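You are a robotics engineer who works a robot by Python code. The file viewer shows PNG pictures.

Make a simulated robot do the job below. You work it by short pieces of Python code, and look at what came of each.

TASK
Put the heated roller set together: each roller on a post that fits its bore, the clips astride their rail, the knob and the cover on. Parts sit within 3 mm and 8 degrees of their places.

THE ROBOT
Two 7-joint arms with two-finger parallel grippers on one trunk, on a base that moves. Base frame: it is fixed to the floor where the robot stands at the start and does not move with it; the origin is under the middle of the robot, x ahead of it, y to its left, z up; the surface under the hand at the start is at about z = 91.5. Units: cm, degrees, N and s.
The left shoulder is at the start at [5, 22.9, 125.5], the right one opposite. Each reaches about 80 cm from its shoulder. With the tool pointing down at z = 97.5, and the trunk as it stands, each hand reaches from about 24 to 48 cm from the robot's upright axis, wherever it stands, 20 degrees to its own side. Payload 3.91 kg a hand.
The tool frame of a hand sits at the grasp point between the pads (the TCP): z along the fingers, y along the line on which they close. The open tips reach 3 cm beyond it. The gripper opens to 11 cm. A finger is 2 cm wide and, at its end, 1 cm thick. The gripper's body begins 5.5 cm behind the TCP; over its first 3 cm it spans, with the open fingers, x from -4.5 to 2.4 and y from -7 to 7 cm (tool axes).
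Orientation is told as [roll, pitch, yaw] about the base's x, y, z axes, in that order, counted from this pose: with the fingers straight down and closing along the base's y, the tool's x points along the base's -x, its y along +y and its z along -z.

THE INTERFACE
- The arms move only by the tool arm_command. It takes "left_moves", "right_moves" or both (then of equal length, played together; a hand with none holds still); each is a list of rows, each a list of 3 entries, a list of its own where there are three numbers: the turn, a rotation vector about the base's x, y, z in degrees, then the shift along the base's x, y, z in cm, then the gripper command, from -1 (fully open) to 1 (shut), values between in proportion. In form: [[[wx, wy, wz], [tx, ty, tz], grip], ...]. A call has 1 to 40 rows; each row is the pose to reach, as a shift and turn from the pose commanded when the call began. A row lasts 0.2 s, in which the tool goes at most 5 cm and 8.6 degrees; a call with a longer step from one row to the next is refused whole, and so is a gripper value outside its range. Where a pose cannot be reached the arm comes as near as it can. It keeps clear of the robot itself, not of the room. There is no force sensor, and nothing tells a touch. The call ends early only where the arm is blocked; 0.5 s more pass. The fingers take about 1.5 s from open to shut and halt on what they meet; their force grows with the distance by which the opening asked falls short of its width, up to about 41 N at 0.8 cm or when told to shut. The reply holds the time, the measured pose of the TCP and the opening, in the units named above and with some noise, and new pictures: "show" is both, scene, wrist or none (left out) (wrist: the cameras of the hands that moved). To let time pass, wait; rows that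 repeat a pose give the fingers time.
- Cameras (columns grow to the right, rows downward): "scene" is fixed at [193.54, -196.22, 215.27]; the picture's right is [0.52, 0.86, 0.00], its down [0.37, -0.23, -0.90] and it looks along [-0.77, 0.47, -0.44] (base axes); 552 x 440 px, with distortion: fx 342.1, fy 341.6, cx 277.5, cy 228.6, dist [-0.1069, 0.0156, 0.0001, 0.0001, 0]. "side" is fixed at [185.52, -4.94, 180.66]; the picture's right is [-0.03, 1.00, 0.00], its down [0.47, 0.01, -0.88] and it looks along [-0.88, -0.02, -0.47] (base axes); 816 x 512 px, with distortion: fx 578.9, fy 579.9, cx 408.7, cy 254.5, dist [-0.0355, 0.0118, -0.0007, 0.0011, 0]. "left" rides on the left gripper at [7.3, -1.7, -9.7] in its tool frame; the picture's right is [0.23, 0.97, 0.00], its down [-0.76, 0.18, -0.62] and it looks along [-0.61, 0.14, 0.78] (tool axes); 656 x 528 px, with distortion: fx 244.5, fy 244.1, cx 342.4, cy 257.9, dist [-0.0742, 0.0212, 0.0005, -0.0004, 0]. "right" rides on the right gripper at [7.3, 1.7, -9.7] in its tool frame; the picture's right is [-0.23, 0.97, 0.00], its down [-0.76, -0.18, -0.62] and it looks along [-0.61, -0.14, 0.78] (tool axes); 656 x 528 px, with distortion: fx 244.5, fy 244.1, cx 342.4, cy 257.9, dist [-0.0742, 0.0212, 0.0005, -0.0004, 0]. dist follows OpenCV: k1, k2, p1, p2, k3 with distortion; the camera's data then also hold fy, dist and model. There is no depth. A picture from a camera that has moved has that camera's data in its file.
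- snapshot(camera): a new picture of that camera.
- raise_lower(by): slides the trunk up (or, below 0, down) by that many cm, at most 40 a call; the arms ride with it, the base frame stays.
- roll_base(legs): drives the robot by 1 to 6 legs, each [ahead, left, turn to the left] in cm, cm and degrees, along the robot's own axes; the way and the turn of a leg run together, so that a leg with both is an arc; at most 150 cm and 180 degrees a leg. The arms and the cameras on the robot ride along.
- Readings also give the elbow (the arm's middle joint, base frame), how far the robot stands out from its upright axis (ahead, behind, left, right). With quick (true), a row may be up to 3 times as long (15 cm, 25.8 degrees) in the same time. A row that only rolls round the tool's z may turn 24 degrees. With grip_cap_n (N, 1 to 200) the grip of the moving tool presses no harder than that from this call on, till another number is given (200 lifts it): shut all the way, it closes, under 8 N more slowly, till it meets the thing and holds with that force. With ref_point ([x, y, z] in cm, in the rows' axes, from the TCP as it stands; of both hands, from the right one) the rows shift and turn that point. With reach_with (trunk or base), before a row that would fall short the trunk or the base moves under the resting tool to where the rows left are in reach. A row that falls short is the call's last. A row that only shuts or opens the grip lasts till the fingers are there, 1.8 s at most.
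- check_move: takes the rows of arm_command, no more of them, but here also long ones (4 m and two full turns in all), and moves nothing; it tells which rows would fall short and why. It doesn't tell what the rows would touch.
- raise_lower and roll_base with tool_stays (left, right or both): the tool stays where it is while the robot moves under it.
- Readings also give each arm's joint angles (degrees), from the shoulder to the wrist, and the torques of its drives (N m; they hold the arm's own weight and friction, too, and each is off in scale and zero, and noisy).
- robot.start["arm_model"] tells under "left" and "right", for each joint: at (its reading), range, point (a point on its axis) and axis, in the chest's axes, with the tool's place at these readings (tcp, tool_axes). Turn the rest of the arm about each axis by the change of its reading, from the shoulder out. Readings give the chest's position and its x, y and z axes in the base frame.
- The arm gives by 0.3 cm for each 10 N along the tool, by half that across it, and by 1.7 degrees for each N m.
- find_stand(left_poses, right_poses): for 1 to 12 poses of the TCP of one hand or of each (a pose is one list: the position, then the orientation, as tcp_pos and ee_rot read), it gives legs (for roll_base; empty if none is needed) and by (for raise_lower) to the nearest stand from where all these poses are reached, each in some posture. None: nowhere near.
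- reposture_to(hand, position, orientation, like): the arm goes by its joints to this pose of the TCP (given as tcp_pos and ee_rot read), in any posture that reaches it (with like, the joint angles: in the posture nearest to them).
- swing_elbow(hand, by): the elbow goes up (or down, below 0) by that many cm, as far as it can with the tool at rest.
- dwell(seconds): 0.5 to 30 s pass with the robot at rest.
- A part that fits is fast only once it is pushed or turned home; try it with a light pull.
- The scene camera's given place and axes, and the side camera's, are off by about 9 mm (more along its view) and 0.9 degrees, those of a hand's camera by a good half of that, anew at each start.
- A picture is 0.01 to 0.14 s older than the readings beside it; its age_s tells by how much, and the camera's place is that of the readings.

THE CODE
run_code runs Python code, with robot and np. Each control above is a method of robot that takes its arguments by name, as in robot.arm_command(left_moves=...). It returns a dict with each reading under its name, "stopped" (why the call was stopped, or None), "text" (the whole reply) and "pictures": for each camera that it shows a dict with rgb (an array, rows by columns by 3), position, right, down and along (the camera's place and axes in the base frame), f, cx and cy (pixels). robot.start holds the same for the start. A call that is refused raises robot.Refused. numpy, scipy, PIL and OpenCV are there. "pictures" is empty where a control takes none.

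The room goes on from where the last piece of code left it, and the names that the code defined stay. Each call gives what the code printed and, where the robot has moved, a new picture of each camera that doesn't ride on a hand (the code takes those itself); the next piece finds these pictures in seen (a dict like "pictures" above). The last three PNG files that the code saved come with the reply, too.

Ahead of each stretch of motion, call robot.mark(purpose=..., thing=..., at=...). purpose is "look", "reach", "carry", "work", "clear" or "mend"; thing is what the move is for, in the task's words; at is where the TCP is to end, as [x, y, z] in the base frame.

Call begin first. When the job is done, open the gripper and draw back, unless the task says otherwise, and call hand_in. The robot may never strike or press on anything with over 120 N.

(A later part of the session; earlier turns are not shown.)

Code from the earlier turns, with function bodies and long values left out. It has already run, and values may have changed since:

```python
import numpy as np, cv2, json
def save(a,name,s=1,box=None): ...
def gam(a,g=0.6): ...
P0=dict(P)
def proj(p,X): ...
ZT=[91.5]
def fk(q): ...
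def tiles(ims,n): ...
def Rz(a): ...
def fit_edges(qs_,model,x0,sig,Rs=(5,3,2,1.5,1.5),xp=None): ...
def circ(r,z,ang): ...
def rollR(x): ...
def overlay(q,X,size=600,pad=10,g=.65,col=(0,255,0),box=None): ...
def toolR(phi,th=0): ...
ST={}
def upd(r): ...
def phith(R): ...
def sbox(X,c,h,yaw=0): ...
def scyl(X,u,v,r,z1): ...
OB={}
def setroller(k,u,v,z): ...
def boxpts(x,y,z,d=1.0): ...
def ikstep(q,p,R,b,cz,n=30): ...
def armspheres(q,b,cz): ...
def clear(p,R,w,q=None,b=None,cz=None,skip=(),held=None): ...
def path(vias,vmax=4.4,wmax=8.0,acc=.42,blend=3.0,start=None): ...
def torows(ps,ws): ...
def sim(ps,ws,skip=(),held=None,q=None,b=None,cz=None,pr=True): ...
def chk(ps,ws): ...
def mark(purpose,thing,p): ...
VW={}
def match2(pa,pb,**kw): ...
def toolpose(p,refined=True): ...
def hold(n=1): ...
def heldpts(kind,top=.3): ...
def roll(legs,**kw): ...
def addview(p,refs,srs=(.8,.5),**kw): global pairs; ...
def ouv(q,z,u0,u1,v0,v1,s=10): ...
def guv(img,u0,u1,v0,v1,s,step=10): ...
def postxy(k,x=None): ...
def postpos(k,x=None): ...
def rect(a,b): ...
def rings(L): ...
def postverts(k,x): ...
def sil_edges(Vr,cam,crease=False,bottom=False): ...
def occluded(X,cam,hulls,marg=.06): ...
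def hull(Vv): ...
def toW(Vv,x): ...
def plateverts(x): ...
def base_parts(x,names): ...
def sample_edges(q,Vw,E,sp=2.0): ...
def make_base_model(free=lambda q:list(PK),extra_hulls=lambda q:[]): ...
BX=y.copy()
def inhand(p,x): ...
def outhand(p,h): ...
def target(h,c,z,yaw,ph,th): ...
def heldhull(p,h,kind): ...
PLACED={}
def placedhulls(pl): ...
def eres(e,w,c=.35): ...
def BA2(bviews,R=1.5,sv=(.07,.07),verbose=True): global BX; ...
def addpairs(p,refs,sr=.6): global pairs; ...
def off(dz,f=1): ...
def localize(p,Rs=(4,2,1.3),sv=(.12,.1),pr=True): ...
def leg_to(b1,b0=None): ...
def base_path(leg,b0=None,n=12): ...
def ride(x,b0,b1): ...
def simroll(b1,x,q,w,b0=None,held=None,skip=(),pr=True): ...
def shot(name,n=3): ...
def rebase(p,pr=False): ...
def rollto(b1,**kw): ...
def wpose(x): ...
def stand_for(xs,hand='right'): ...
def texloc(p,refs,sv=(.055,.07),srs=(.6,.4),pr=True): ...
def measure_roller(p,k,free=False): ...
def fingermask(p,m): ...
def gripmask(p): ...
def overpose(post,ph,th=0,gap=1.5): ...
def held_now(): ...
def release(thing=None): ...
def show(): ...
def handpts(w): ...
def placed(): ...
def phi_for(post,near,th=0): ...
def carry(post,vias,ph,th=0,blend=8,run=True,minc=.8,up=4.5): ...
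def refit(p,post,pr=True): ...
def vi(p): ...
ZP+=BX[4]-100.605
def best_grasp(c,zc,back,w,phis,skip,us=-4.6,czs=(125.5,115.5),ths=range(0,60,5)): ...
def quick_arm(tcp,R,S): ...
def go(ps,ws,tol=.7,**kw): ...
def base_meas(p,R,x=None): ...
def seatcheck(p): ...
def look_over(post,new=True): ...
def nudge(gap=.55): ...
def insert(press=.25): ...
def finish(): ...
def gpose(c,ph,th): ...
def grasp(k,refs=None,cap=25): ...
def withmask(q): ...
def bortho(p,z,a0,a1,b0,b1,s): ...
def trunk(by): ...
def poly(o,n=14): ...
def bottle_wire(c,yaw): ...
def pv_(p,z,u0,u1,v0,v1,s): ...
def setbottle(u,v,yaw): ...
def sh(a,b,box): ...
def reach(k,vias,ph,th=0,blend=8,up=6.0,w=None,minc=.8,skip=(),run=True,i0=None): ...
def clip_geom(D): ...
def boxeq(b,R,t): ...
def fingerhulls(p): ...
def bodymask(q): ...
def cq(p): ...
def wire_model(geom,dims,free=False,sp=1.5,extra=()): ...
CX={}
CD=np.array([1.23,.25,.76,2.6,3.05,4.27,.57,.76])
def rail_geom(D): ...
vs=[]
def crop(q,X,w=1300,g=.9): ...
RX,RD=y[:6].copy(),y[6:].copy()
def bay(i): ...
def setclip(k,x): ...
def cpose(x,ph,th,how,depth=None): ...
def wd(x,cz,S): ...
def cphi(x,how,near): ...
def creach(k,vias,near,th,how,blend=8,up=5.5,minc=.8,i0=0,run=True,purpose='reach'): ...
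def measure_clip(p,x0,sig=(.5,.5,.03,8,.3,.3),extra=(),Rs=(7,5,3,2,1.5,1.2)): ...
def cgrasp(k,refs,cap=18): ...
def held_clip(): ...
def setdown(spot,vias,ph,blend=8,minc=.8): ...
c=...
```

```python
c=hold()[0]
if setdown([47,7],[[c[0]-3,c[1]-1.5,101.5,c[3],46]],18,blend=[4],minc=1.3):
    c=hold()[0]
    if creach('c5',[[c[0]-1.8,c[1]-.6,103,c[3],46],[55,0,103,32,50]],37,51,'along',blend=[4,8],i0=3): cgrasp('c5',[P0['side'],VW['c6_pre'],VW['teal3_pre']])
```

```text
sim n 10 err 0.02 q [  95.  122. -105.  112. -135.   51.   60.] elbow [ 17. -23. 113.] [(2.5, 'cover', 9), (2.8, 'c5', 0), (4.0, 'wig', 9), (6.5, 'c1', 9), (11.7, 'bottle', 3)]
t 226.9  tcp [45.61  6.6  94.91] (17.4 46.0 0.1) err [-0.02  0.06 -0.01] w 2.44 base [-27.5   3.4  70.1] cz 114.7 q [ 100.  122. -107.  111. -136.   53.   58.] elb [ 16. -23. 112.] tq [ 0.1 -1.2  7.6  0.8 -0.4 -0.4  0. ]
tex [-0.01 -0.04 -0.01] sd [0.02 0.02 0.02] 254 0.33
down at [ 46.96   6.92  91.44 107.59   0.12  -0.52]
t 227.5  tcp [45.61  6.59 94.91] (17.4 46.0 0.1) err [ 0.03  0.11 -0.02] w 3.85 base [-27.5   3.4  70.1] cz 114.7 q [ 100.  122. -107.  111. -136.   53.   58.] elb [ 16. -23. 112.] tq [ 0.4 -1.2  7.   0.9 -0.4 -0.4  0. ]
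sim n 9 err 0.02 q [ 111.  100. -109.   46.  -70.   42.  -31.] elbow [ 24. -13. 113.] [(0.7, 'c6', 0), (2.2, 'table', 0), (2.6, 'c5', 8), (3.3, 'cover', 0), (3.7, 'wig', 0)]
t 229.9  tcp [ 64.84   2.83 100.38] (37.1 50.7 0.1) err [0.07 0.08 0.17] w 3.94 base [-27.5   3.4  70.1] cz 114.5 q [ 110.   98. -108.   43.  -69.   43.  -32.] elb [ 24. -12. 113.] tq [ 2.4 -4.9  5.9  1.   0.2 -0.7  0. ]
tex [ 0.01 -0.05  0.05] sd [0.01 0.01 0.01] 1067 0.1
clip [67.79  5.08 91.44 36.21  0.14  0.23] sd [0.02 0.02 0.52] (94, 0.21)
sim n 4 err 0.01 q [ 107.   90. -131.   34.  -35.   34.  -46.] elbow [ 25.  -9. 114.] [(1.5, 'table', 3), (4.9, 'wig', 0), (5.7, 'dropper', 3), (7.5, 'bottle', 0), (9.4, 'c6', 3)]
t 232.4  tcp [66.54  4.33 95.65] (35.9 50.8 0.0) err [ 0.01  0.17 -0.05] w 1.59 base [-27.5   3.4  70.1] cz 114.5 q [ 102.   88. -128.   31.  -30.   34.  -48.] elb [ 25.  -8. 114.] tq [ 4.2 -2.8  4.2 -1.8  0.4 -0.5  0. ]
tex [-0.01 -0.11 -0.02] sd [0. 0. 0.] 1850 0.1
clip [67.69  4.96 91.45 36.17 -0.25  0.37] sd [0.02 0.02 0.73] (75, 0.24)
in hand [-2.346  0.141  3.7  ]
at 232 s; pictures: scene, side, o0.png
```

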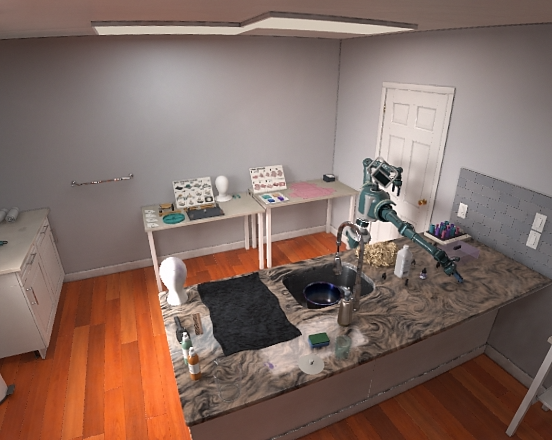

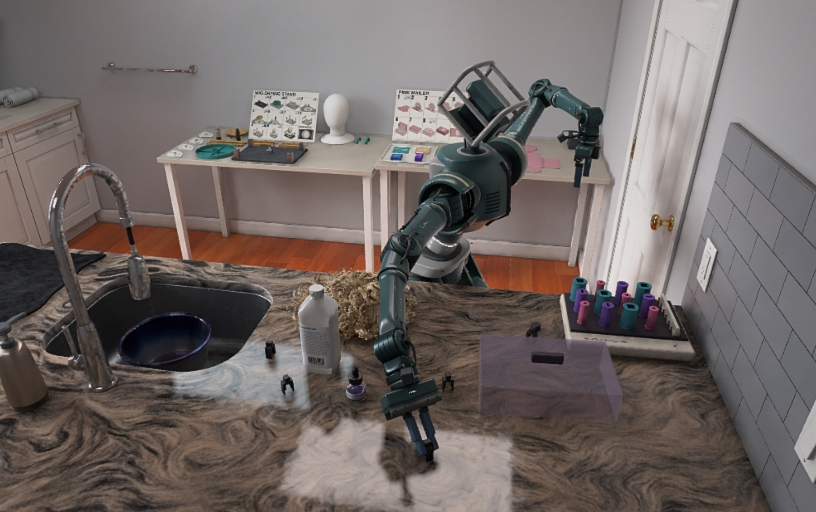

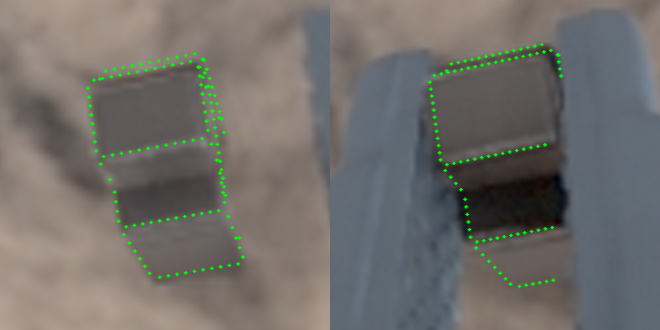

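```python
c=hold()[0]
if setdown([51,1],[[c[0]-3,c[1]-1,102,c[3],51]],10,blend=[4],minc=1.3):
    c=hold()[0]; p1=path([[c[0]-1.8,c[1]-.3,101.5,c[3],48],[48,-4,103,45,20]],blend=4); q,e,best=sim(p1,ST['cw']); t=chk(p1,ST['cw']); print(t)
    b1=np.array([-27.7,16.5,66.]); y=simroll(b1,p1[-1]+[0,0,11,0,0],q,4.8)
    if 'every row' in t and min(v[0] for k,v in best.items() if k!='c5')>1.2:
        mark('reach','clip',cpose(CX['c5'],100,0,'across'))
        if go(p1,ST['cw']) and trunk(11):
            rollto(b1)
            if not ST['r']['stopped'] and creach('c5',[[51,2,108,90,3]],100,0,'across',blend=[5]):
                cgrasp('c5',[P0['side'],VW['c5_down'],VW['bottle_pre']])
```

```text
sim n 9 err 0.01 q [  99.  125. -106.  106. -140.   49.   61.] elbow [ 15. -24. 111.] [(2.8, 'wig', 8), (3.0, 'c6', 8), (5.1, 'c1', 8), (6.3, 'dropper', 4), (7.2, 'bottle', 2)]
t 234.5  tcp [49.7   0.87 95.66] (9.7 50.7 0.1) err [ 0.1  -0.03  0.09] w 1.59 base [-27.5   3.4  70.1] cz 114.8 q [  91.  123. -104.  104. -140.   46.   65.] elb [ 16. -24. 114.] tq [-0.3  0.7  6.9  0.5 -0.3 -0.3  0. ]
tex [-0.08 -0.08  0.08] sd [0.02 0.02 0.02] 138 0.46
down at [50.99  0.85 91.51 10.02 -0.24  0.42]
t 235.0  tcp [49.6   0.76 95.58] (9.7 50.8 0.1) err [-0.01  0.   -0.08] w 2.99 base [-27.5   3.4  70.1] cz 114.8 q [  91.  123. -104.  104. -140.   46.   66.] elb [ 15. -24. 114.] tq [-0.7  0.1  7.4  0.7 -0.4 -0.3 -0.1]
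sim n 9 err 0.01 q [ 78. 121. -76.  81. -80.  75. -14.] elbow [ 17. -22. 118.] [(0.6, 'c5', 0), (3.0, 'c6', 0), (3.0, 'table', 0), (5.1, 'wig', 0), (5.4, 'dropper', 8)]
every row is in reach
roll: body u max -6.5 left arm v max 64.1 hand ends [ 47.1   3.7 114.   40.9  20. ] [(9.0, 'wig'), (10.0, 'bottle'), (11.9, 'dropper'), (13.7, 'cover')]
t 237.2  tcp [ 47.94  -3.83 102.85] (45.0 19.7 -0.0) err [-0.06  0.17 -0.15] w 2.99 base [-27.5   3.4  70.1] cz 114.4 q [ 79. 120. -76.  80. -80.  76. -14.] elb [ 17. -22. 117.] tq [-1.2  3.4  7.1 -0.2  0.1 -0.3  0. ]
t 239.1  tcp [ 48.02  -3.89 113.65] (44.9 19.7 0.0) err [0. 0. 0.] w 2.99 base [-27.5   3.4  70.1] cz 125.8 q [ 81. 120. -77.  80. -82.  77. -14.] elb [ 17. -22. 128.] tq [-1.7  3.5  7.3 -0.2  0.1 -0.2  0.1]
t 240.9  tcp [ 47.1    4.04 113.66] (40.8 19.8 0.0) err [0. 0. 0.] w 2.99 base [-28.   16.5  65.8] cz 125.7 q [ 81. 120. -77.  80. -82.  77. -14.] elb [ 15. -12. 128.] tq [-0.8  3.2  6.9 -0.1  0.1 -0.3  0. ]
sim n 10 err 0.0 q [ 76.  99. -95.  48. -75.  78. -87.] elbow [ 22.  -4. 126.] [(3.2, 'c5', 9), (5.7, 'c6', 9), (6.8, 'table', 9), (10.0, 'dropper', 9), (10.7, 'cover', 8)]
t 243.3  tcp [ 51.04   0.87 101.45] (100.0 -0.2 -0.1) err [0.05 0.02 0.1 ] w 4.8 base [-28.   16.5  65.8] cz 125.9 q [ 72.  99. -93.  47. -74.  77. -88.] elb [ 22.  -3. 127.] tq [ 1.7  6.4  5.1 -1.   0.1  0.   0. ]
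tex [-0.01 -0.11  0.05] sd [0.01 0.01 0.01] 406 0.43
clip [50.97  0.83 91.46  8.96  0.12  0.62] sd [0.01 0.02 0.53] (111, 0.23)
sim n 5 err 0.02 q [  69.   94. -105.   44.  -61.   67.  -90.] elbow [ 23.  -2. 126.] [(1.3, 'table', 4), (4.3, 'c6', 3), (5.8, 'cover', 4), (7.5, 'dropper', 4), (10.2, 'c1', 4)]
t 246.2  tcp [50.93  0.9  95.9 ] (99.1 -0.2 0.2) err [-0.04  0.07  0.04] w 2.43 base [-28.   16.5  65.8] cz 125.9 q [  68.   95. -104.   44.  -61.   67.  -90.] elb [ 23.  -1. 126.] tq [ 2.3  7.4  4.3 -1.7  0.   0.   0. ]
tex [-0.   -0.03  0.04] sd [0.01 0.01 0.01] 340 0.48
clip [50.93  1.06 91.45  9.23 -0.17 -0.13] sd [0.01 0.03 0.59] (69, 0.27)
in hand [0.189 0.017 4.488]
at 246 s; pictures: scene, side, o0.png
```

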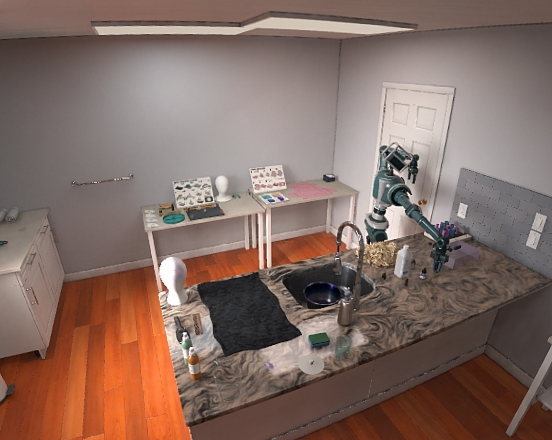

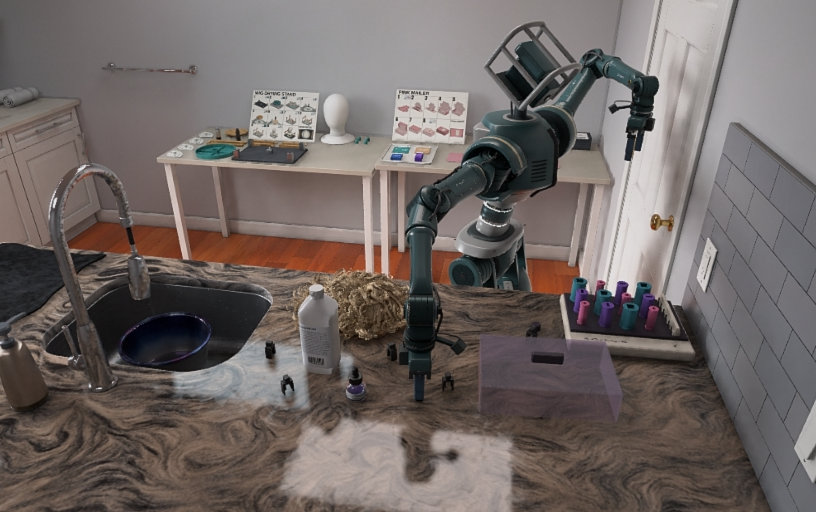

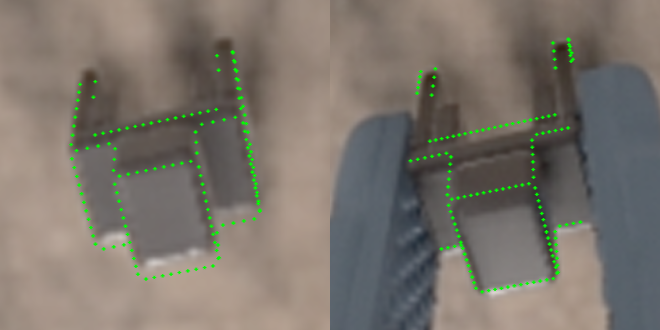

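```python
def sil_model(geom,dims,rho=.1,sp=1.2,extra=()):
    """only edges that lie on the outline; pulled in for the rounding"""
    base=wire_model(geom,dims,False,sp,extra); cache={}
    def model(x,q,xv):
        key=(id(q),xv.tobytes()); X,T,w=base(x,q,xv)
        if key not in cache:
            X0,T0_,_=base(xv,q,xv); R=rollR(xv); H=[boxeq(b,R,xv[:3]) for b in geom(dims)[3]]; d=X0-q['position']; d/=np.linalg.norm(d,axis=1)[:,None]
            m=np.cross(d,T0_); m/=np.linalg.norm(m,axis=1)[:,None]
            hit_=lambda P:occluded(P+d*8,q['position'],H,0)
            a,b=hit_(X0+m*.04),hit_(X0-m*.04); m=m*np.where(a,-1,1)[:,None]; ok=(a^b)&~hit_(X0+m*.14)&~occluded(X0+m*.14+d*6,q['position'],list(q.get('fh',[])),0)
            cache[key]=(ok,-m*(rho*(abs(m@R).sum(1)-1))[:,None],m)
        ok,o,m=cache[key]; model.m=m[ok]; return (X+o)[ok],T[ok],np.ones(ok.sum())
    return model
CD=np.array([1.23,.25,.8,2.6,3.05,4.3,.6,.8])
ims=[]
for n,x0 in(('c5_pre',CX['c5']),('c5_grip',CX['c5'])):
    p=VW[n]; q=dict(cq(p)); m=sil_model(clip_geom,CD)
    f=p['f32']; chroma=(f[...,0]-f[...,2])/(f.sum(2)+30); ref=proj(q,[x0[:3]+[0,0,2]])[0]
    q2=dict(q); q2['f32']=np.dstack([np.clip(chroma*2200+20,0,255)]*3).astype(np.float32)
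    for qq in(q,q2):
        y,sd,e=fit_edges(qq,m,np.r_[x0[:2],ZT[0],x0[3],0,0],[.5,.5,.02,8,.1,.1],Rs=(5,3,2,1.5,1.5)); print(n,y.round(2),sd[:2].round(2),e); ims.append(overlay(qq,m(y,qq,y)[0],420,8,g=.6))
save(tiles(ims,2),'o1.png')
```

```text
c5_pre [50.96  1.02 91.44  9.22 -0.03  0.05] [0.01 0.02] (104, 0.42)
c5_pre [51.1   0.76 91.45  7.87 -0.01  0.03] [0.01 0.01] (89, 0.21)
c5_grip [50.93  0.98 91.43  7.96 -0.02  0.02] [0.01 0.02] (83, 0.41)
c5_grip [50.95  0.95 91.45 11.1  -0.01  0.03] [0.01 0.02] (76, 0.33)
at 246 s; pictures: o1.png
```

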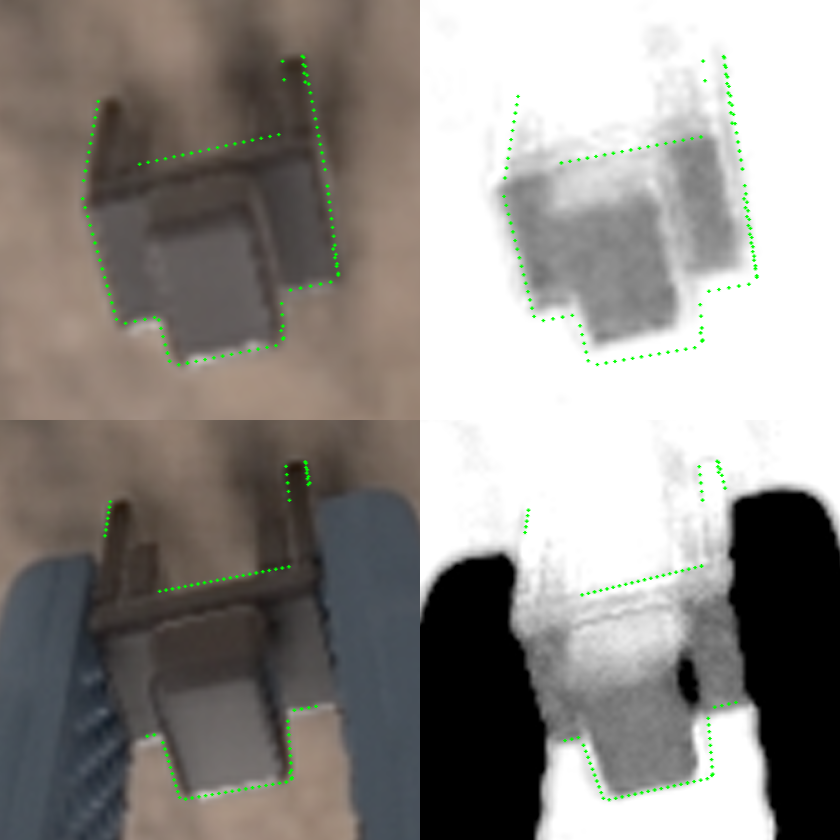

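```python
def sil_model(geom,dims,rho=.1,sp=1.2,extra=(),free=False,farw=1.):
    base=wire_model(geom,dims,free,sp,extra); cache={}
    def model(x,q,xv):
        key=(id(q),xv.tobytes()); X,T,w=base(x,q,xv)
        if key not in cache:
            X0,T0_,_=base(xv,q,xv); R=rollR(xv); H=[boxeq(b,R,xv[:3]) for b in geom(xv[6:] if free else dims)[3]]; d=X0-q['position']; d/=np.linalg.norm(d,axis=1)[:,None]
            m=np.cross(d,T0_); m/=np.linalg.norm(m,axis=1)[:,None]; hit_=lambda P:occluded(P+d*8,q['position'],H,0)
            a,b=hit_(X0+m*.04),hit_(X0-m*.04); m=m*np.where(a,-1,1)[:,None]; ok=(a^b)&~hit_(X0+m*.14)&~occluded(X0+m*.14+d*3,q['position'],list(q.get('fh',[]))+list(extra),0)
            cache[key]=(ok,-m*(rho*(abs(m@R).sum(1)-1))[:,None],np.where(m[:,2]>.25,farw,1.))
        ok,o,w=cache[key]; return (X+o)[ok],T[ok],w[ok]
    return model
_rg=rail_geom
def rail_geom(D):
    A,Bv,w,Bx=_rg(D); Lh,hw,h,ra,rb,rh,pt,ec,eh,ch=D; E=[]
    for s in(-1,1):
        for a in np.linspace(-Lh,Lh,5)[:-1]: E+=[((a,s*hw,0),(a+Lh/2,s*hw,0)),((a,s*(hw-ch),h+ch),(a+Lh/2,s*(hw-ch),h+ch))]
        for a,ww in[(i*pt,ra) for i in range(-2,3)]+[(-ec,eh),(ec,eh)]: E.append(((a-ww,s*rb,0),(a+ww,s*rb,0)))
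    E=np.array(E,float); return np.vstack([A,E[:,0]]),np.vstack([Bv,E[:,1]]),np.r_[w,np.ones(len(E))],Bx
m=sil_model(rail_geom,RD,.06,2.0,free=True); RD0=np.array([8.05,.52,2.2,.49,.9,1.03,2.667,7.78,.26,.12])
y,sd,e=fit_edges(vs,m,np.r_[RX,RD0],[.3,.3,.001,.05,.001,.001,.1,.05,.2,.04,.04,.1,.005,.02,.02,.01],Rs=(2.5,2,1.5,1.2)); print(y.round(3),e,((y[:3]-[BX[0],BX[1],0])@Rz(BX[2])).round(3))
RX,RD=y[:6].copy(),y[6:].copy()
def held_clip_fit(g,x0,zsig=.02):
    t,R=toolpose(g); q=cq(g); m=sil_model(clip_geom,CD,farw=.4); x0=np.array(x0,float)
    y,sd,e=fit_edges(q,m,x0,[.4,.4,zsig,.3,.05,.05],Rs=(5,3,2,1.5,1.5)); return y,e,overlay(q,m(y,q,y)[0],330,10,g=.6)
def centred(g,x):
    t,R=toolpose(g); x=np.array(x,float); yv=R[:,1]; x[:2]-=((x[:3]-t)@yv-.02)*yv[:2]; a=np.degrees(np.arctan2(yv[1],yv[0])); x[3]=x[3]+(a-x[3]+90)%180-90; x[2]=ZT[0]; x[4:]=0; return x
def regrip_fit(k,x):
    g=VW[k+'_grip']; y,e,im=held_clip_fit(g,centred(g,x)); y=centred(g,y); ST['H']=inhand(g,y); print('held',y.round(2),e,ST['H'][0].round(3)); return im
im=regrip_fit('c5',CX['c5'])
def bay_pose(i,near,th,lift):
    Rr=toolR(near,th)@ST['H'][1]; yaw=np.degrees(np.arctan2(Rr[1,0],Rr[0,0])); ph=near+(RX[3]+90-yaw+90)%180-90
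    return np.r_[np.r_[bay(i),ZP+lift]-toolR(ph,th)@ST['H'][0],ph,th]
def ccarry(i,vias,near,blend=8,lift=2.9,minc=1.2):
    k=ST['k']; th=ST['th']; tg=bay_pose(i,near,th,lift); vias=[list(v) for v in vias]
    ps=path(vias+[np.r_[tg[0]+1.5,tg[1]-7,tg[2]+5.8,tg[3:]],tg+[0,-.15,5,0,0],tg+[0,0,.35,0,0]],blend=list(np.broadcast_to(blend,(len(vias),)))+[6,2.5]); ps=np.vstack([ps,tg])
    q,e,best=sim(ps,ST['w'],held=held_clip()); t=chk(ps,0); cl_=clear(tg[:3]-[0,0,lift],toolR(tg[3],th),ST['w']+.8,skip=('base',)); print('at seat',sorted((round(v,2),kk) for kk,v in cl_.items())[:4])
    if 'every row' not in t or min(v[0] for kk,v in best.items() if kk not in('table','wall','rail') and v[1]>0 and not(kk in CPL and v[1]>len(ps)-4))<minc or best['wall'][0]<.45 or min(cl_.values())<.2: print('not run:',t); return False
    mark('carry','clip',tg-[0,0,lift,0,0]); ST['bay']=i
    if not go(ps,0): return False
    shot(k+'_over'); return True
CPL={}
c=hold()[0]
ok=ccarry(0,[[c[0]-1,c[1]+.5,107,c[3]-3,0],[30,28,110,50,0]],1.4,blend=[5,20])
if ok: save(np.hstack([cv2.resize(gam(VW['c5_over']['f32'],.7)[:320,120:560],(660,480)),cv2.resize(im,(480,480))]),'o1.png')
```

```text
[14.624 61.2   95.716  1.376 -0.     0.     8.165  0.498  2.304  0.483  0.911  1.017  2.672  7.827  0.308  0.092] (1929, 0.33) [-0.008 22.665 95.716]
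held [50.96  0.95 91.45  9.1   0.    0.  ] (83, 0.28) [0.078 0.02  4.488]
sim n 23 err 0.01 q [  77.   26.  -75.   74. -104.   95.  110.] elbow [ 17.  33. 120.] [(0.5, 'rail', 22), (0.8, 'wall', 22), (1.7, 'table', 0), (1.8, 'teal3', 22), (2.8, 'pur4', 17)]
at seat [(0.79, 'rail'), (0.79, 'wall'), (1.03, 'teal3'), (4.95, 'pur1')]
t 251.3  tcp [  7.84  61.22 102.88] (1.3 -0.3 0.0) err [-0.04  0.16 -0.22] w 2.43 base [-28.   16.5  65.8] cz 125.4 q [  79.   26.  -79.   74. -101.   93.  111.] elb [ 17.  33. 121.] tq [15.   0.9  6.6  1.6 -0.  -0.1 -0. ]
at 251 s; pictures: scene, side, o1.png
```

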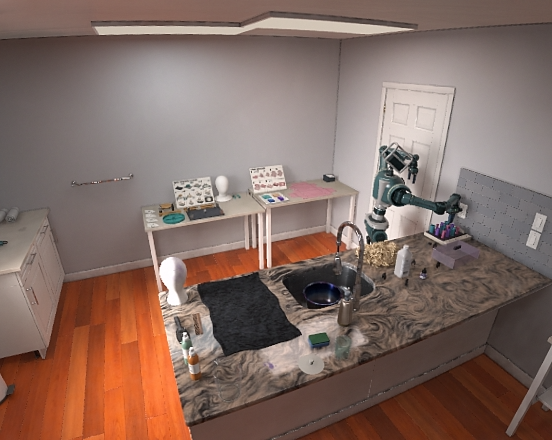

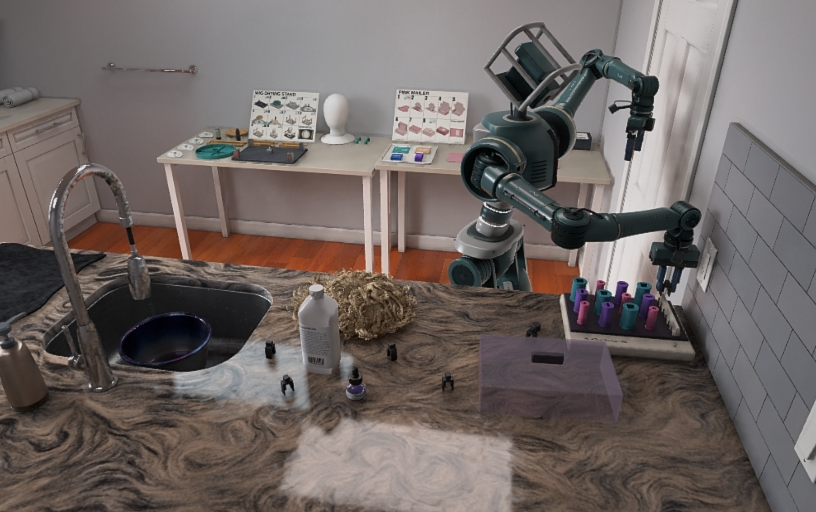

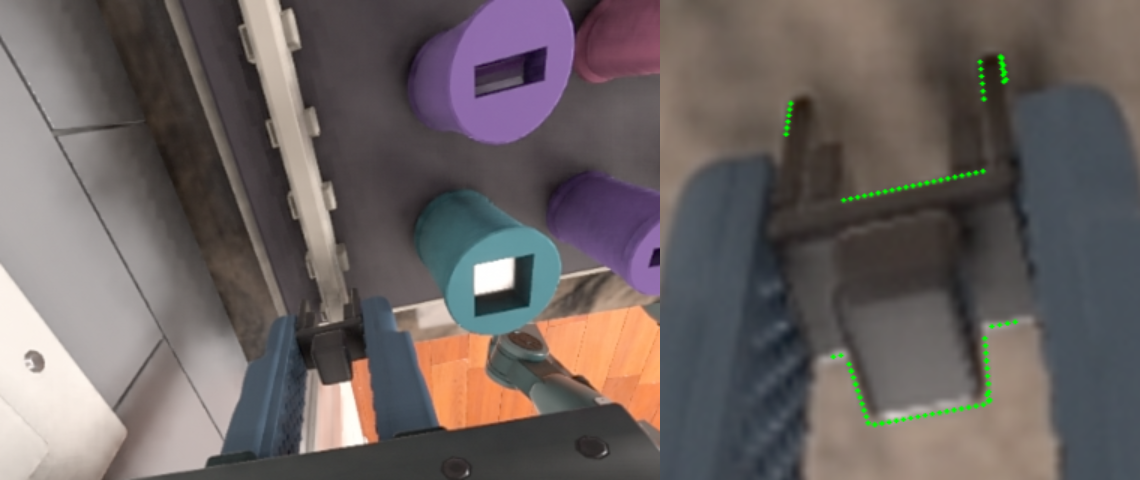

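```python
def cliphull(x,g=.08): return boxeq(((-1.25-g,1.25+g),(-.8-g,.8+g),(-g,4.3+g)),rollR(x),x[:3])
def rail_look(p,held=True,pr=True):
    ex=[cliphull(v) for v in CPL.values()]+([cliphull(outhand(p,ST['H']))] if held else [])
    localize(p,pr=pr); q=cq(p); ex+=placedhulls(PLACED); m=sil_model(rail_geom,RD,.06,2.0,extra=ex)
    y,sd,e=fit_edges(q,m,RX,[.15,.15,.04,.15,.001,.001],Rs=(4,2.5,1.5,1.2))
    if pr: print('rail',(y-RX)[:4].round(3),sd[:4].round(3),e)
    return y,m(y,q,y)[0],e
def clook():
    k=ST['k']; p=VW[k+'_over']; y,XR,e=rail_look(p); rebase(p); x0=outhand(p,ST['H']); q=cq(p); m=sil_model(clip_geom,CD,farw=.4)
    yc,sd,ec=fit_edges(q,m,x0,[.3,.3,.01,.3,.05,.05],Rs=(4,2,1.5)); print('slip',(yc-x0)[:3].round(2),ec)
    tb=y[:2]+Rz(y[3])[:2,:2]@[(ST['bay']-2.5)*2.668,0]; ST['d']=tb-x0[:2]; ST['dy']=(y[3]+90-x0[3]+90)%180-90; ST['x']=x0; ST['zs']=y[2]
    print('shift',ST['d'].round(3),'turn',round(ST['dy'],2),'lift',round(x0[2]-y[2],2),'tilt',x0[4:].round(2))
    save(overlay(q,np.vstack([XR,m(x0,q,x0)[0]]),600,box=(330,160,115),g=.6),'o1.png')
    return np.linalg.norm((yc-x0)[:2])<.16 and np.linalg.norm(ST['d'])<.45 and abs(ST['dy'])<2 and e[1]<.45
clook()
```

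```text
loc [-0.05  -0.113 -0.067 -0.02  -0.029  0.023] sd [0.022 0.025 0.021] 246 0.26
rail [-0.057 -0.003 -0.018  0.101] [0.007 0.004 0.024 0.045] (177, 0.14)
slip [ 0.02  0.01 -0.  ] (85, 0.37)
shift [ 0.1   -0.068] turn 0.05 lift 2.69 tilt [ 0.1  -0.02]
at 251 s; pictures: o1.png
```

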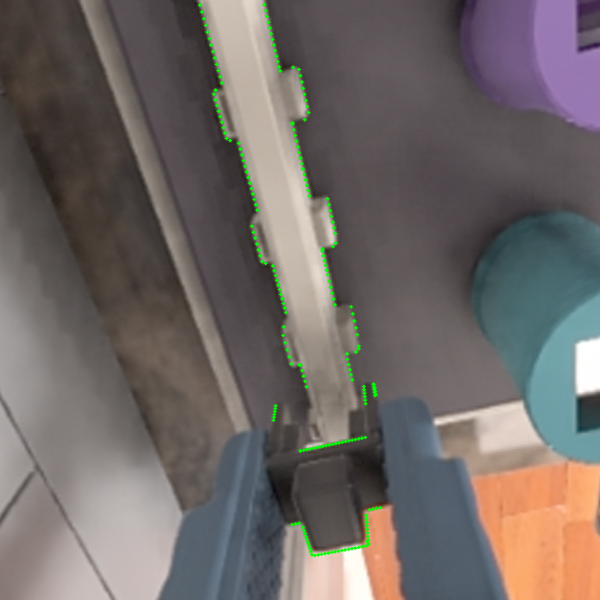

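```python
def cinsert(press=.2):
    k=ST['k']; c0=hold()[0]; d=ST['d']; tot=ST['x'][2]-ST['zs']+press
    zs=[.25,.7,1.2,1.7,2.2,tot-.3,tot]; fs=[.7,1,1,1,1,1,1]
    go(np.array([c0+np.r_[d*f,-z,ST['dy']*f,0] for z,f in zip(zs,fs)]),0)
    p=shot(k+'_home',2); y,XR,e=rail_look(p); x0=outhand(p,ST['H']); q=cq(p); m=sil_model(clip_geom,CD,farw=1)
    yc,sd,ec=fit_edges(q,m,x0,[.01,.01,.4,.3,.05,.05],Rs=(6,4,2,1.5)); tb=y[:2]+Rz(y[3])[:2,:2]@[(ST['bay']-2.5)*2.668,0]
    print('slip z',round((yc-x0)[2],2),ec,'off bay',(x0[:2]-tb).round(2),'height',round(x0[2]-y[2],2),'yaw',round((x0[3]-y[3])%180,1))
    save(overlay(q,np.vstack([XR,m(x0,q,x0)[0]]),420,box=(335,190,75),g=.55),'o2.png')
    return abs(x0[2]-y[2])<.17 and abs((yc-x0)[2])<.2 and np.linalg.norm(x0[:2]-tb)<.2
def cplaced():
    k=ST['k']; CPL[k]=np.r_[bay(ST['bay']),ZP,RX[3]+90,0,0]; setclip(k,CPL[k]); ST['wo']=ST['w']+.8
cinsert()
```

```text
t 253.0  tcp [  7.89  61.18 100.03] (1.3 -0.3 -0.1) err [0.05 0.13 0.04] w 2.43 base [-28.   16.5  65.8] cz 125.4 q [  77.   27.  -80.   74. -102.   90.  110.] elb [ 17.  33. 119.] tq [13.6  1.4  5.3  2.3  0.4  0.4  0. ]
loc [ 0.047 -0.165  0.039 -0.031 -0.013  0.002] sd [0.02  0.02  0.017] 196 0.21
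rail [-0.055 -0.002 -0.036  0.118] [0.007 0.004 0.023 0.047] (171, 0.19)
slip z -0.07 (79, 0.49) off bay [ 0.12 -0.03] height -0.09 yaw 89.9
at 253 s; pictures: scene, side, o2.png
```

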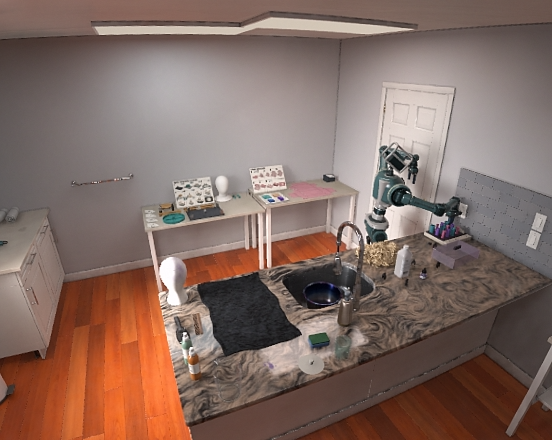

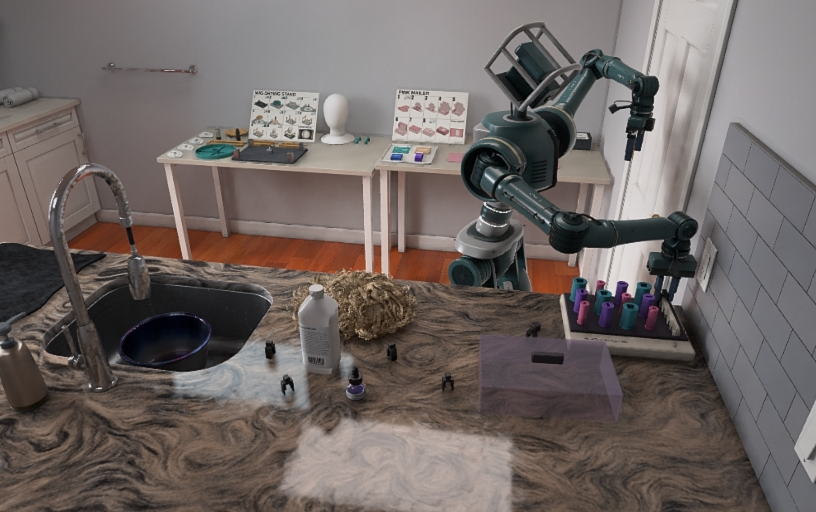

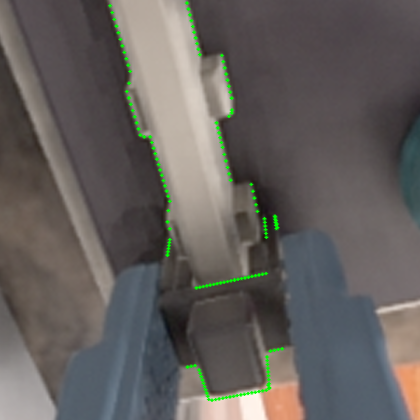

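```python
def leave_rail(): 
    c=hold()[0]; return [[c[0],c[1],106.5,c[3],c[4]],[c[0]+4,c[1]-9,109,c[3],c[4]]]
def creach(k,vias,near,th,how,blend=8,up=5.5,minc=.8,i0=0,run=True):
    x=CX[k]; ph=cphi(x,how,near); w=4.8 if how=='across' else 4.0; R=toolR(ph,th); end=cpose(x,ph,th,how); g=end.copy(); end[:3]+=(np.array([0,0,1.])-R[:,2])/2*up
    ps=path(list(vias)+[end],blend=blend); ws=np.interp(np.arange(len(ps)),[i0,min(len(ps)-1,i0+5)],[ST['cw'],w])
    q,e,best=sim(ps,ws); t=chk(ps,ws)
    if 'every row' not in t or min(v[0] for kk,v in best.items() if v[1]>2 and kk!=ST['k'] and kk!='wall')<minc or best['wall'][0]<.45 or not run: print('not run:',t); return False
    mark('reach','clip',g)
    if not go(ps,ws): return False
    shot(k+'_pre'); ST['how']=how; return True
def cgrasp(k,refs,cap=18):
    th=ST['th']; p=VW[k+'_pre']; texloc(p,refs); rebase(p); q=cq(p); m=sil_model(clip_geom,CD,farw=.4)
    y,sd,e=fit_edges(q,m,np.r_[CX[k][:2],ZT[0],CX[k][3],0,0],[.4,.4,.02,6,.1,.1],Rs=(7,5,3,2,1.5)); print('clip',y.round(2),e); im1=overlay(q,m(y,q,y)[0],330,10,g=.6)
    if np.linalg.norm(y[:2]-CX[k][:2])>.5 or e[1]>.6: print('far from expected'); save(im1,'o0.png'); return False
    CX[k]=y; setclip(k,y); ph=cphi(y,'across',ST['ph'])
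    ps=path([cpose(y,ph,th,'across')],vmax=2.3); ws=np.linspace(ST['cw'],3.9,len(ps)); _,_,best=sim(ps,ws,skip=(k,),pr=False); t=chk(ps,ws)
    if min(v[0] for v in best.values())<.3 or 'every row' not in t: print('not run',t); return False
    if not go(np.vstack([ps,ps[-1]]),np.r_[ws,0],grip_cap_n=cap): return False
    g=shot(k+'_grip'); texloc(g,[p]+refs); rebase(g); ST['k']=k; im2=regrip_fit(k,y); save(np.hstack([im1,im2]),'o0.png',.8); del OB[k]; return abs(ST['w']-2.44)<.1
cplaced(); release('clip')
if creach('c4',leave_rail()+[[24,33,108,-25,0]],-30,0,'across',blend=[2.5,5,8],i0=5) and cgrasp('c4',[P0['side'],VW['c4_down'],VW['base1']]):
    c=hold()[0]
    if ccarry(1,[[c[0],c[1],108,c[3]+3,0]],1.4,blend=[5]) and clook(): print(cinsert())
```

```text
t 253.8  tcp [  7.89  61.13 100.08] (1.3 -0.2 -0.1) err [ 0.05  0.08 -0.06] w 3.26 base [-28.   16.5  65.8] cz 125.4 q [  77.   27.  -80.   74. -102.   90.  110.] elb [ 17.  33. 119.] tq [15.9  1.2  6.3  1.4  0.   0.   0. ]
sim n 13 err 0.0 q [ 67.  98. -79. 120. -93.  78. 118.] elbow [ 22.  -3. 127.] [(0.4, 'c5', 0), (0.8, 'wall', 0), (1.0, 'teal3', 0), (1.3, 'rail', 0), (3.0, 'pink4', 8)]
t 256.7  tcp [ 25.27  26.15 101.43] (-30.6 -0.2 0.0) err [-0.16  0.02  0.08] w 4.73 base [-28.   16.5  65.8] cz 125.7 q [ 65.  99. -78. 120. -93.  76. 118.] elb [ 22.  -3. 127.] tq [ 4.4  5.7  5.8  0.4  0.  -0.  -0.1]
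tex [ 0.03 -0.03  0.07] sd [0.01 0.02 0.01] 244 0.33
clip [  25.46   26.13   91.45 -121.78    0.04   -0.02] (108, 0.2)
t 259.4  tcp [25.45 26.14 95.89] (-31.9 -0.2 0.2) err [-0.01  0.    0.04] w 2.47 base [-28.   16.5  65.8] cz 125.7 q [ 60.  96. -83. 116. -98.  68. 120.] elb [ 23.  -1. 127.] tq [ 4.8  6.6  5.9  0.8  0.  -0.  -0. ]
tex [0.06 0.01 0.  ] sd [0.01 0.01 0.01] 240 0.33
held [  25.52   26.25   91.45 -121.82    0.      0.  ] (79, 0.36) [-0.104  0.02   4.421]
sim n 15 err 0.0 q [  77.   27.  -74.   71. -104.   95.  106.] elbow [ 18.  32. 120.] [(0.5, 'rail', 14), (0.7, 'wall', 13), (1.1, 'c5', 14), (1.7, 'table', 0), (1.8, 'teal3', 14)]
at seat [(0.72, 'wall'), (0.77, 'rail'), (1.06, 'c5'), (1.09, 'teal3')]
t 262.8  tcp [ 10.78  61.17 103.05] (1.3 -0.3 -0.1) err [0.05 0.04 0.01] w 2.47 base [-28.   16.5  65.8] cz 125.7 q [  78.   28.  -77.   71. -102.   94.  106.] elb [ 18.  32. 120.] tq [15.4  0.8  6.3  1.7  0.  -0.   0. ]
loc [-0.06  -0.127 -0.136 -0.051 -0.03   0.022] sd [0.024 0.026 0.019] 292 0.27
rail [-0.034 -0.006  0.003  0.044] [0.007 0.004 0.024 0.046] (179, 0.15)
slip [ 0.01 -0.02 -0.  ] (79, 0.26)
shift [-0.036  0.075] turn -0.01 lift 2.84 tilt [-0.07  0.08]
t 264.6  tcp [10.7  61.18 99.98] (1.3 -0.3 -0.1) err [-0.01  0.05  0.04] w 2.47 base [-28.   16.5  65.8] cz 125.7 q [  76.   28.  -78.   70. -104.   91.  106.] elb [ 18.  32. 119.] tq [14.5  0.6  5.5  1.7 -0.  -0.1 -0. ]
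loc [-0.079 -0.09   0.025 -0.028 -0.006  0.03 ] sd [0.021 0.021 0.018] 197 0.24
rail [-0.035 -0.005 -0.024  0.111] [0.007 0.004 0.023 0.047] (169, 0.19)
slip z 0.02 (77, 0.28) off bay [-0.06 -0.01] height -0.09 yaw 90.0
True
at 265 s; pictures: scene, side, o0.png, o1.png, o2.png
```

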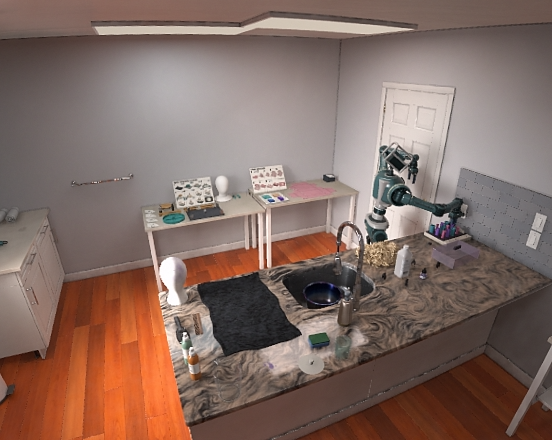

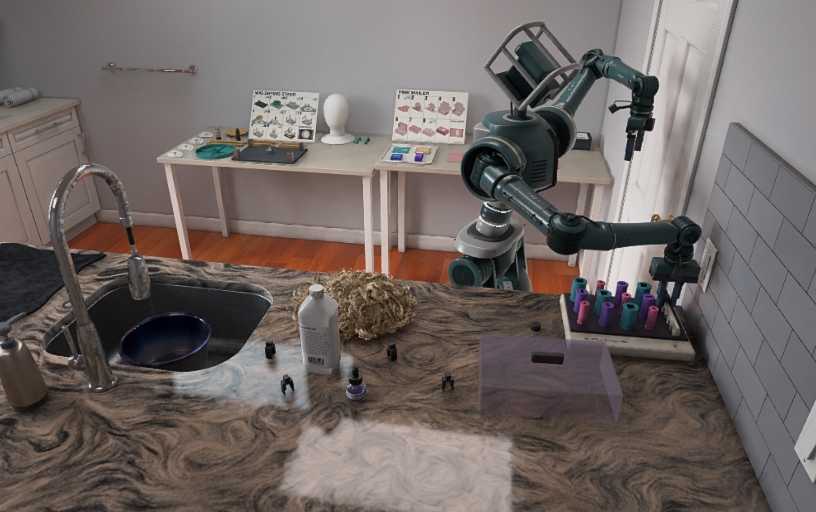

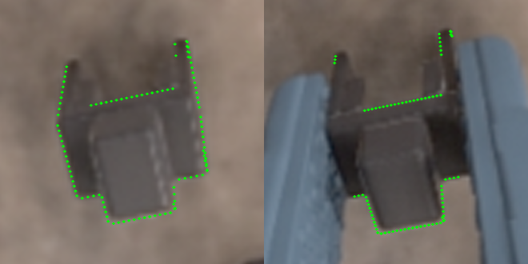

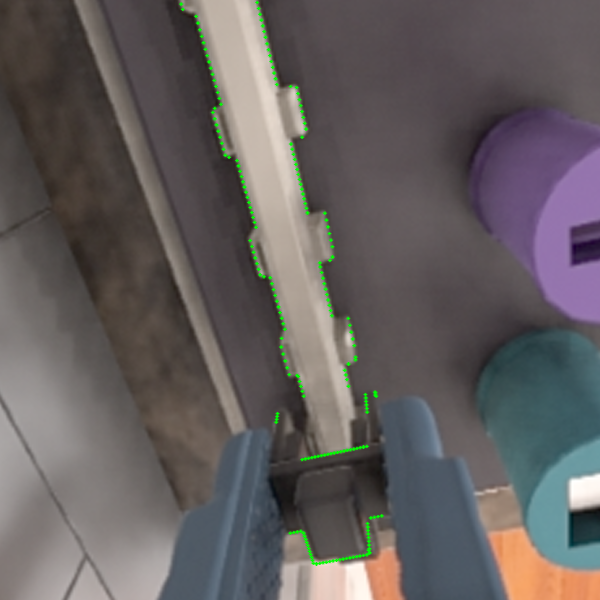

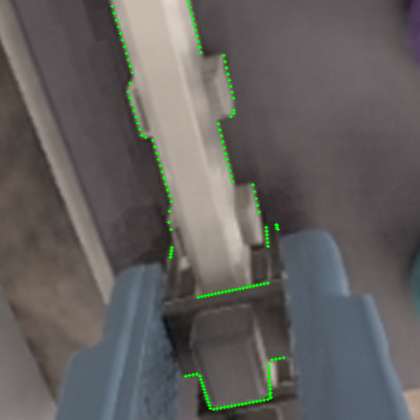

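```python
cplaced(); release('clip')
if creach('c6',leave_rail()+[[44,13,107,15,0]],18,0,'across',blend=[2.5,5,8],i0=5) and cgrasp('c6',[P0['side'],VW['c6_down'],VW['c5_pre']]):
    c=hold()[0]
    if ccarry(2,[[c[0]-.5,c[1]+.5,109,c[3],0]],1.4,blend=[5]) and clook(): print(cinsert(.4))
import os
for f in('o0.png','o1.png'): os.remove(f)
```

```text
t 265.3  tcp [ 10.75  61.23 100.21] (1.3 -0.3 -0.1) err [0.04 0.11 0.12] w 3.25 base [-28.   16.5  65.8] cz 125.7 q [  76.   28.  -78.   70. -103.   91.  106.] elb [ 18.  32. 119.] tq [15.7  1.9  6.1  2.   0.   0.   0. ]
sim n 19 err 0.0 q [ 68. 104. -87.  69. -78.  75.  12.] elbow [ 21.  -6. 128.] [(0.4, 'c4', 0), (0.7, 'wall', 0), (1.0, 'c5', 0), (1.1, 'teal3', 0), (1.3, 'rail', 0)]
t 269.6  tcp [ 46.87   6.97 101.28] (17.5 -0.1 -0.1) err [-0.09  0.05 -0.07] w 4.79 base [-28.   16.5  65.8] cz 125.5 q [ 67. 105. -87.  69. -78.  75.  12.] elb [ 21.  -6. 128.] tq [ 1.7  7.4  5.8 -1.  -0.  -0.   0. ]
tex [ 0.03 -0.03  0.02] sd [0.01 0.01 0.01] 534 0.38
clip [ 46.9    6.91  91.45 107.05   0.03   0.01] (111, 0.25)
t 272.1  tcp [46.97  7.   95.82] (16.9 -0.2 0.0) err [ 0.06  0.09 -0.03] w 2.46 base [-28.   16.5  65.8] cz 125.5 q [ 64. 101. -95.  66. -72.  65.  10.] elb [ 21.  -4. 127.] tq [ 2.7  8.   5.2 -1.3  0.  -0.   0. ]
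tex [-0.05 -0.02  0.07] sd [0.01 0.01 0.01] 586 0.39
held [ 46.91   6.92  91.45 106.99   0.     0.  ] (84, 0.29) [0.004 0.02  4.445]
sim n 21 err 0.0 q [  76.   28.  -71.   68. -106.   96.  101.] elbow [ 18.  32. 119.] [(0.5, 'rail', 20), (0.7, 'wall', 20), (1.1, 'c4', 20), (1.7, 'table', 0), (2.1, 'pur1', 20)]
at seat [(0.69, 'wall'), (0.78, 'rail'), (0.96, 'c4'), (1.43, 'pur1')]
t 276.6  tcp [ 13.15  61.41 103.09] (1.3 -0.0 -0.3) err [-0.14  0.22  0.03] w 2.46 base [-28.   16.5  65.8] cz 125.3 q [  78.   29.  -75.   69. -103.   94.  103.] elb [ 18.  32. 120.] tq [15.4  1.4  6.   2.4  0.  -0.   0. ]
loc [-0.128 -0.169  0.033 -0.057 -0.003 -0.016] sd [0.025 0.025 0.019] 327 0.31
rail [-0.008 -0.009  0.029  0.056] [0.006 0.005 0.024 0.051] (170, 0.13)
slip [ 0.01 -0.03 -0.  ] (83, 0.27)
shift [ 0.271 -0.011] turn 0.1 lift 2.95 tilt [ 0.2  -0.12]
t 278.2  tcp [ 13.67  61.38 100.03] (1.3 -0.4 -0.1) err [0.38 0.22 0.24] w 2.46 base [-28.   16.5  65.8] cz 125.3 q [  76.   29.  -76.   67. -104.   91.  101.] elb [ 18.  32. 119.] tq [13.2  0.9  4.7  1.6  0.2  0.3  0. ]
loc [-0.131 -0.183 -0.024 -0.066  0.024  0.02 ] sd [0.022 0.022 0.016] 195 0.24
rail [-0.001 -0.015  0.03   0.08 ] [0.004 0.006 0.021 0.053] (166, 0.16)
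slip z 0.01 (77, 0.4) off bay [ 0.27 -0.02] height -0.12 yaw 89.9
False
at 278 s; pictures: scene, side, o2.png
```

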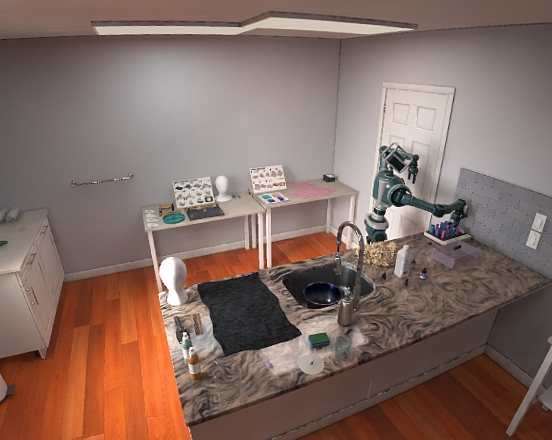

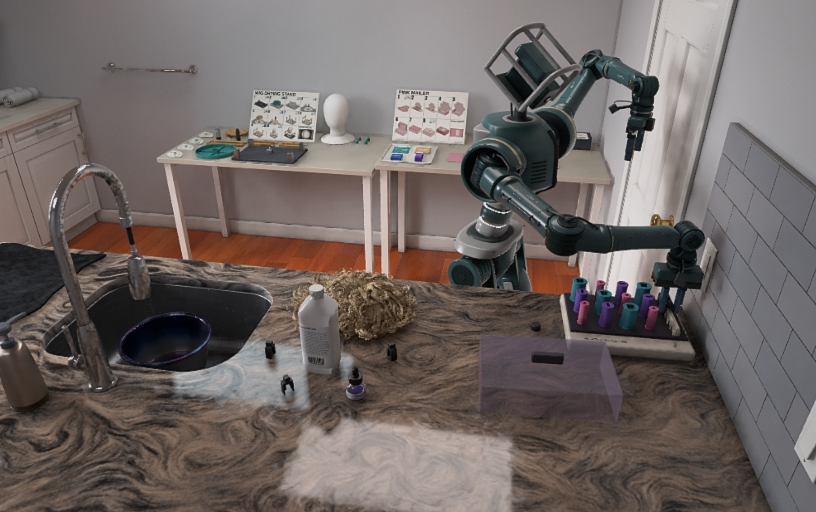

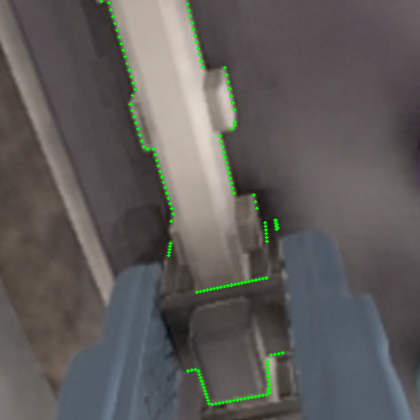

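```python
def ccheck():
    k=ST['k']; p=shot(k+'_home',2); y,XR,e=rail_look(p,pr=False); x0=outhand(p,ST['H']); q=cq(p); m=sil_model(clip_geom,CD,farw=1)
    yc,sd,ec=fit_edges(q,m,x0,[.01,.01,.4,.3,.05,.05],Rs=(6,4,2,1.5)); tb=y[:2]+Rz(y[3])[:2,:2]@[(ST['bay']-2.5)*2.668,0]; ST['off']=x0[:2]-tb; ST['ht']=x0[2]-y[2]
    print('slip z',round((yc-x0)[2],2),ec,'off bay',ST['off'].round(2),'height',round(ST['ht'],2),'yaw',round((x0[3]-y[3])%180,1),e)
    save(overlay(q,np.vstack([XR,m(x0,q,x0)[0]]),420,box=(335,190,75),g=.55),'o2.png')
    return -.22<ST['ht']<.05 and abs((yc-x0)[2])<.2 and np.linalg.norm(ST['off'])<.14
mark('mend','clip',ST['cp']+[-.27,0,.2]); c0=hold()[0]
go(np.array([c0+[-.1,0,.55,0,0],c0+[-.27,0,.55,0,0],c0+[-.27,0,.1,0,0]]),0); print(ccheck())
```

```text
t 279.1  tcp [13.23 61.24 99.93] (1.3 -0.4 0.0) err [0.21 0.07 0.04] w 2.46 base [-28.   16.5  65.8] cz 125.3 q [  76.   29.  -76.   67. -104.   91.  101.] elb [ 18.  32. 119.] tq [14.5  2.6  5.3  1.9  0.2  0.5  0. ]
slip z 0.01 (76, 0.44) off bay [-0.07 -0.04] height -0.09 yaw 90.0 (173, 0.16)
True
at 279 s; pictures: scene, side, o2.png
```

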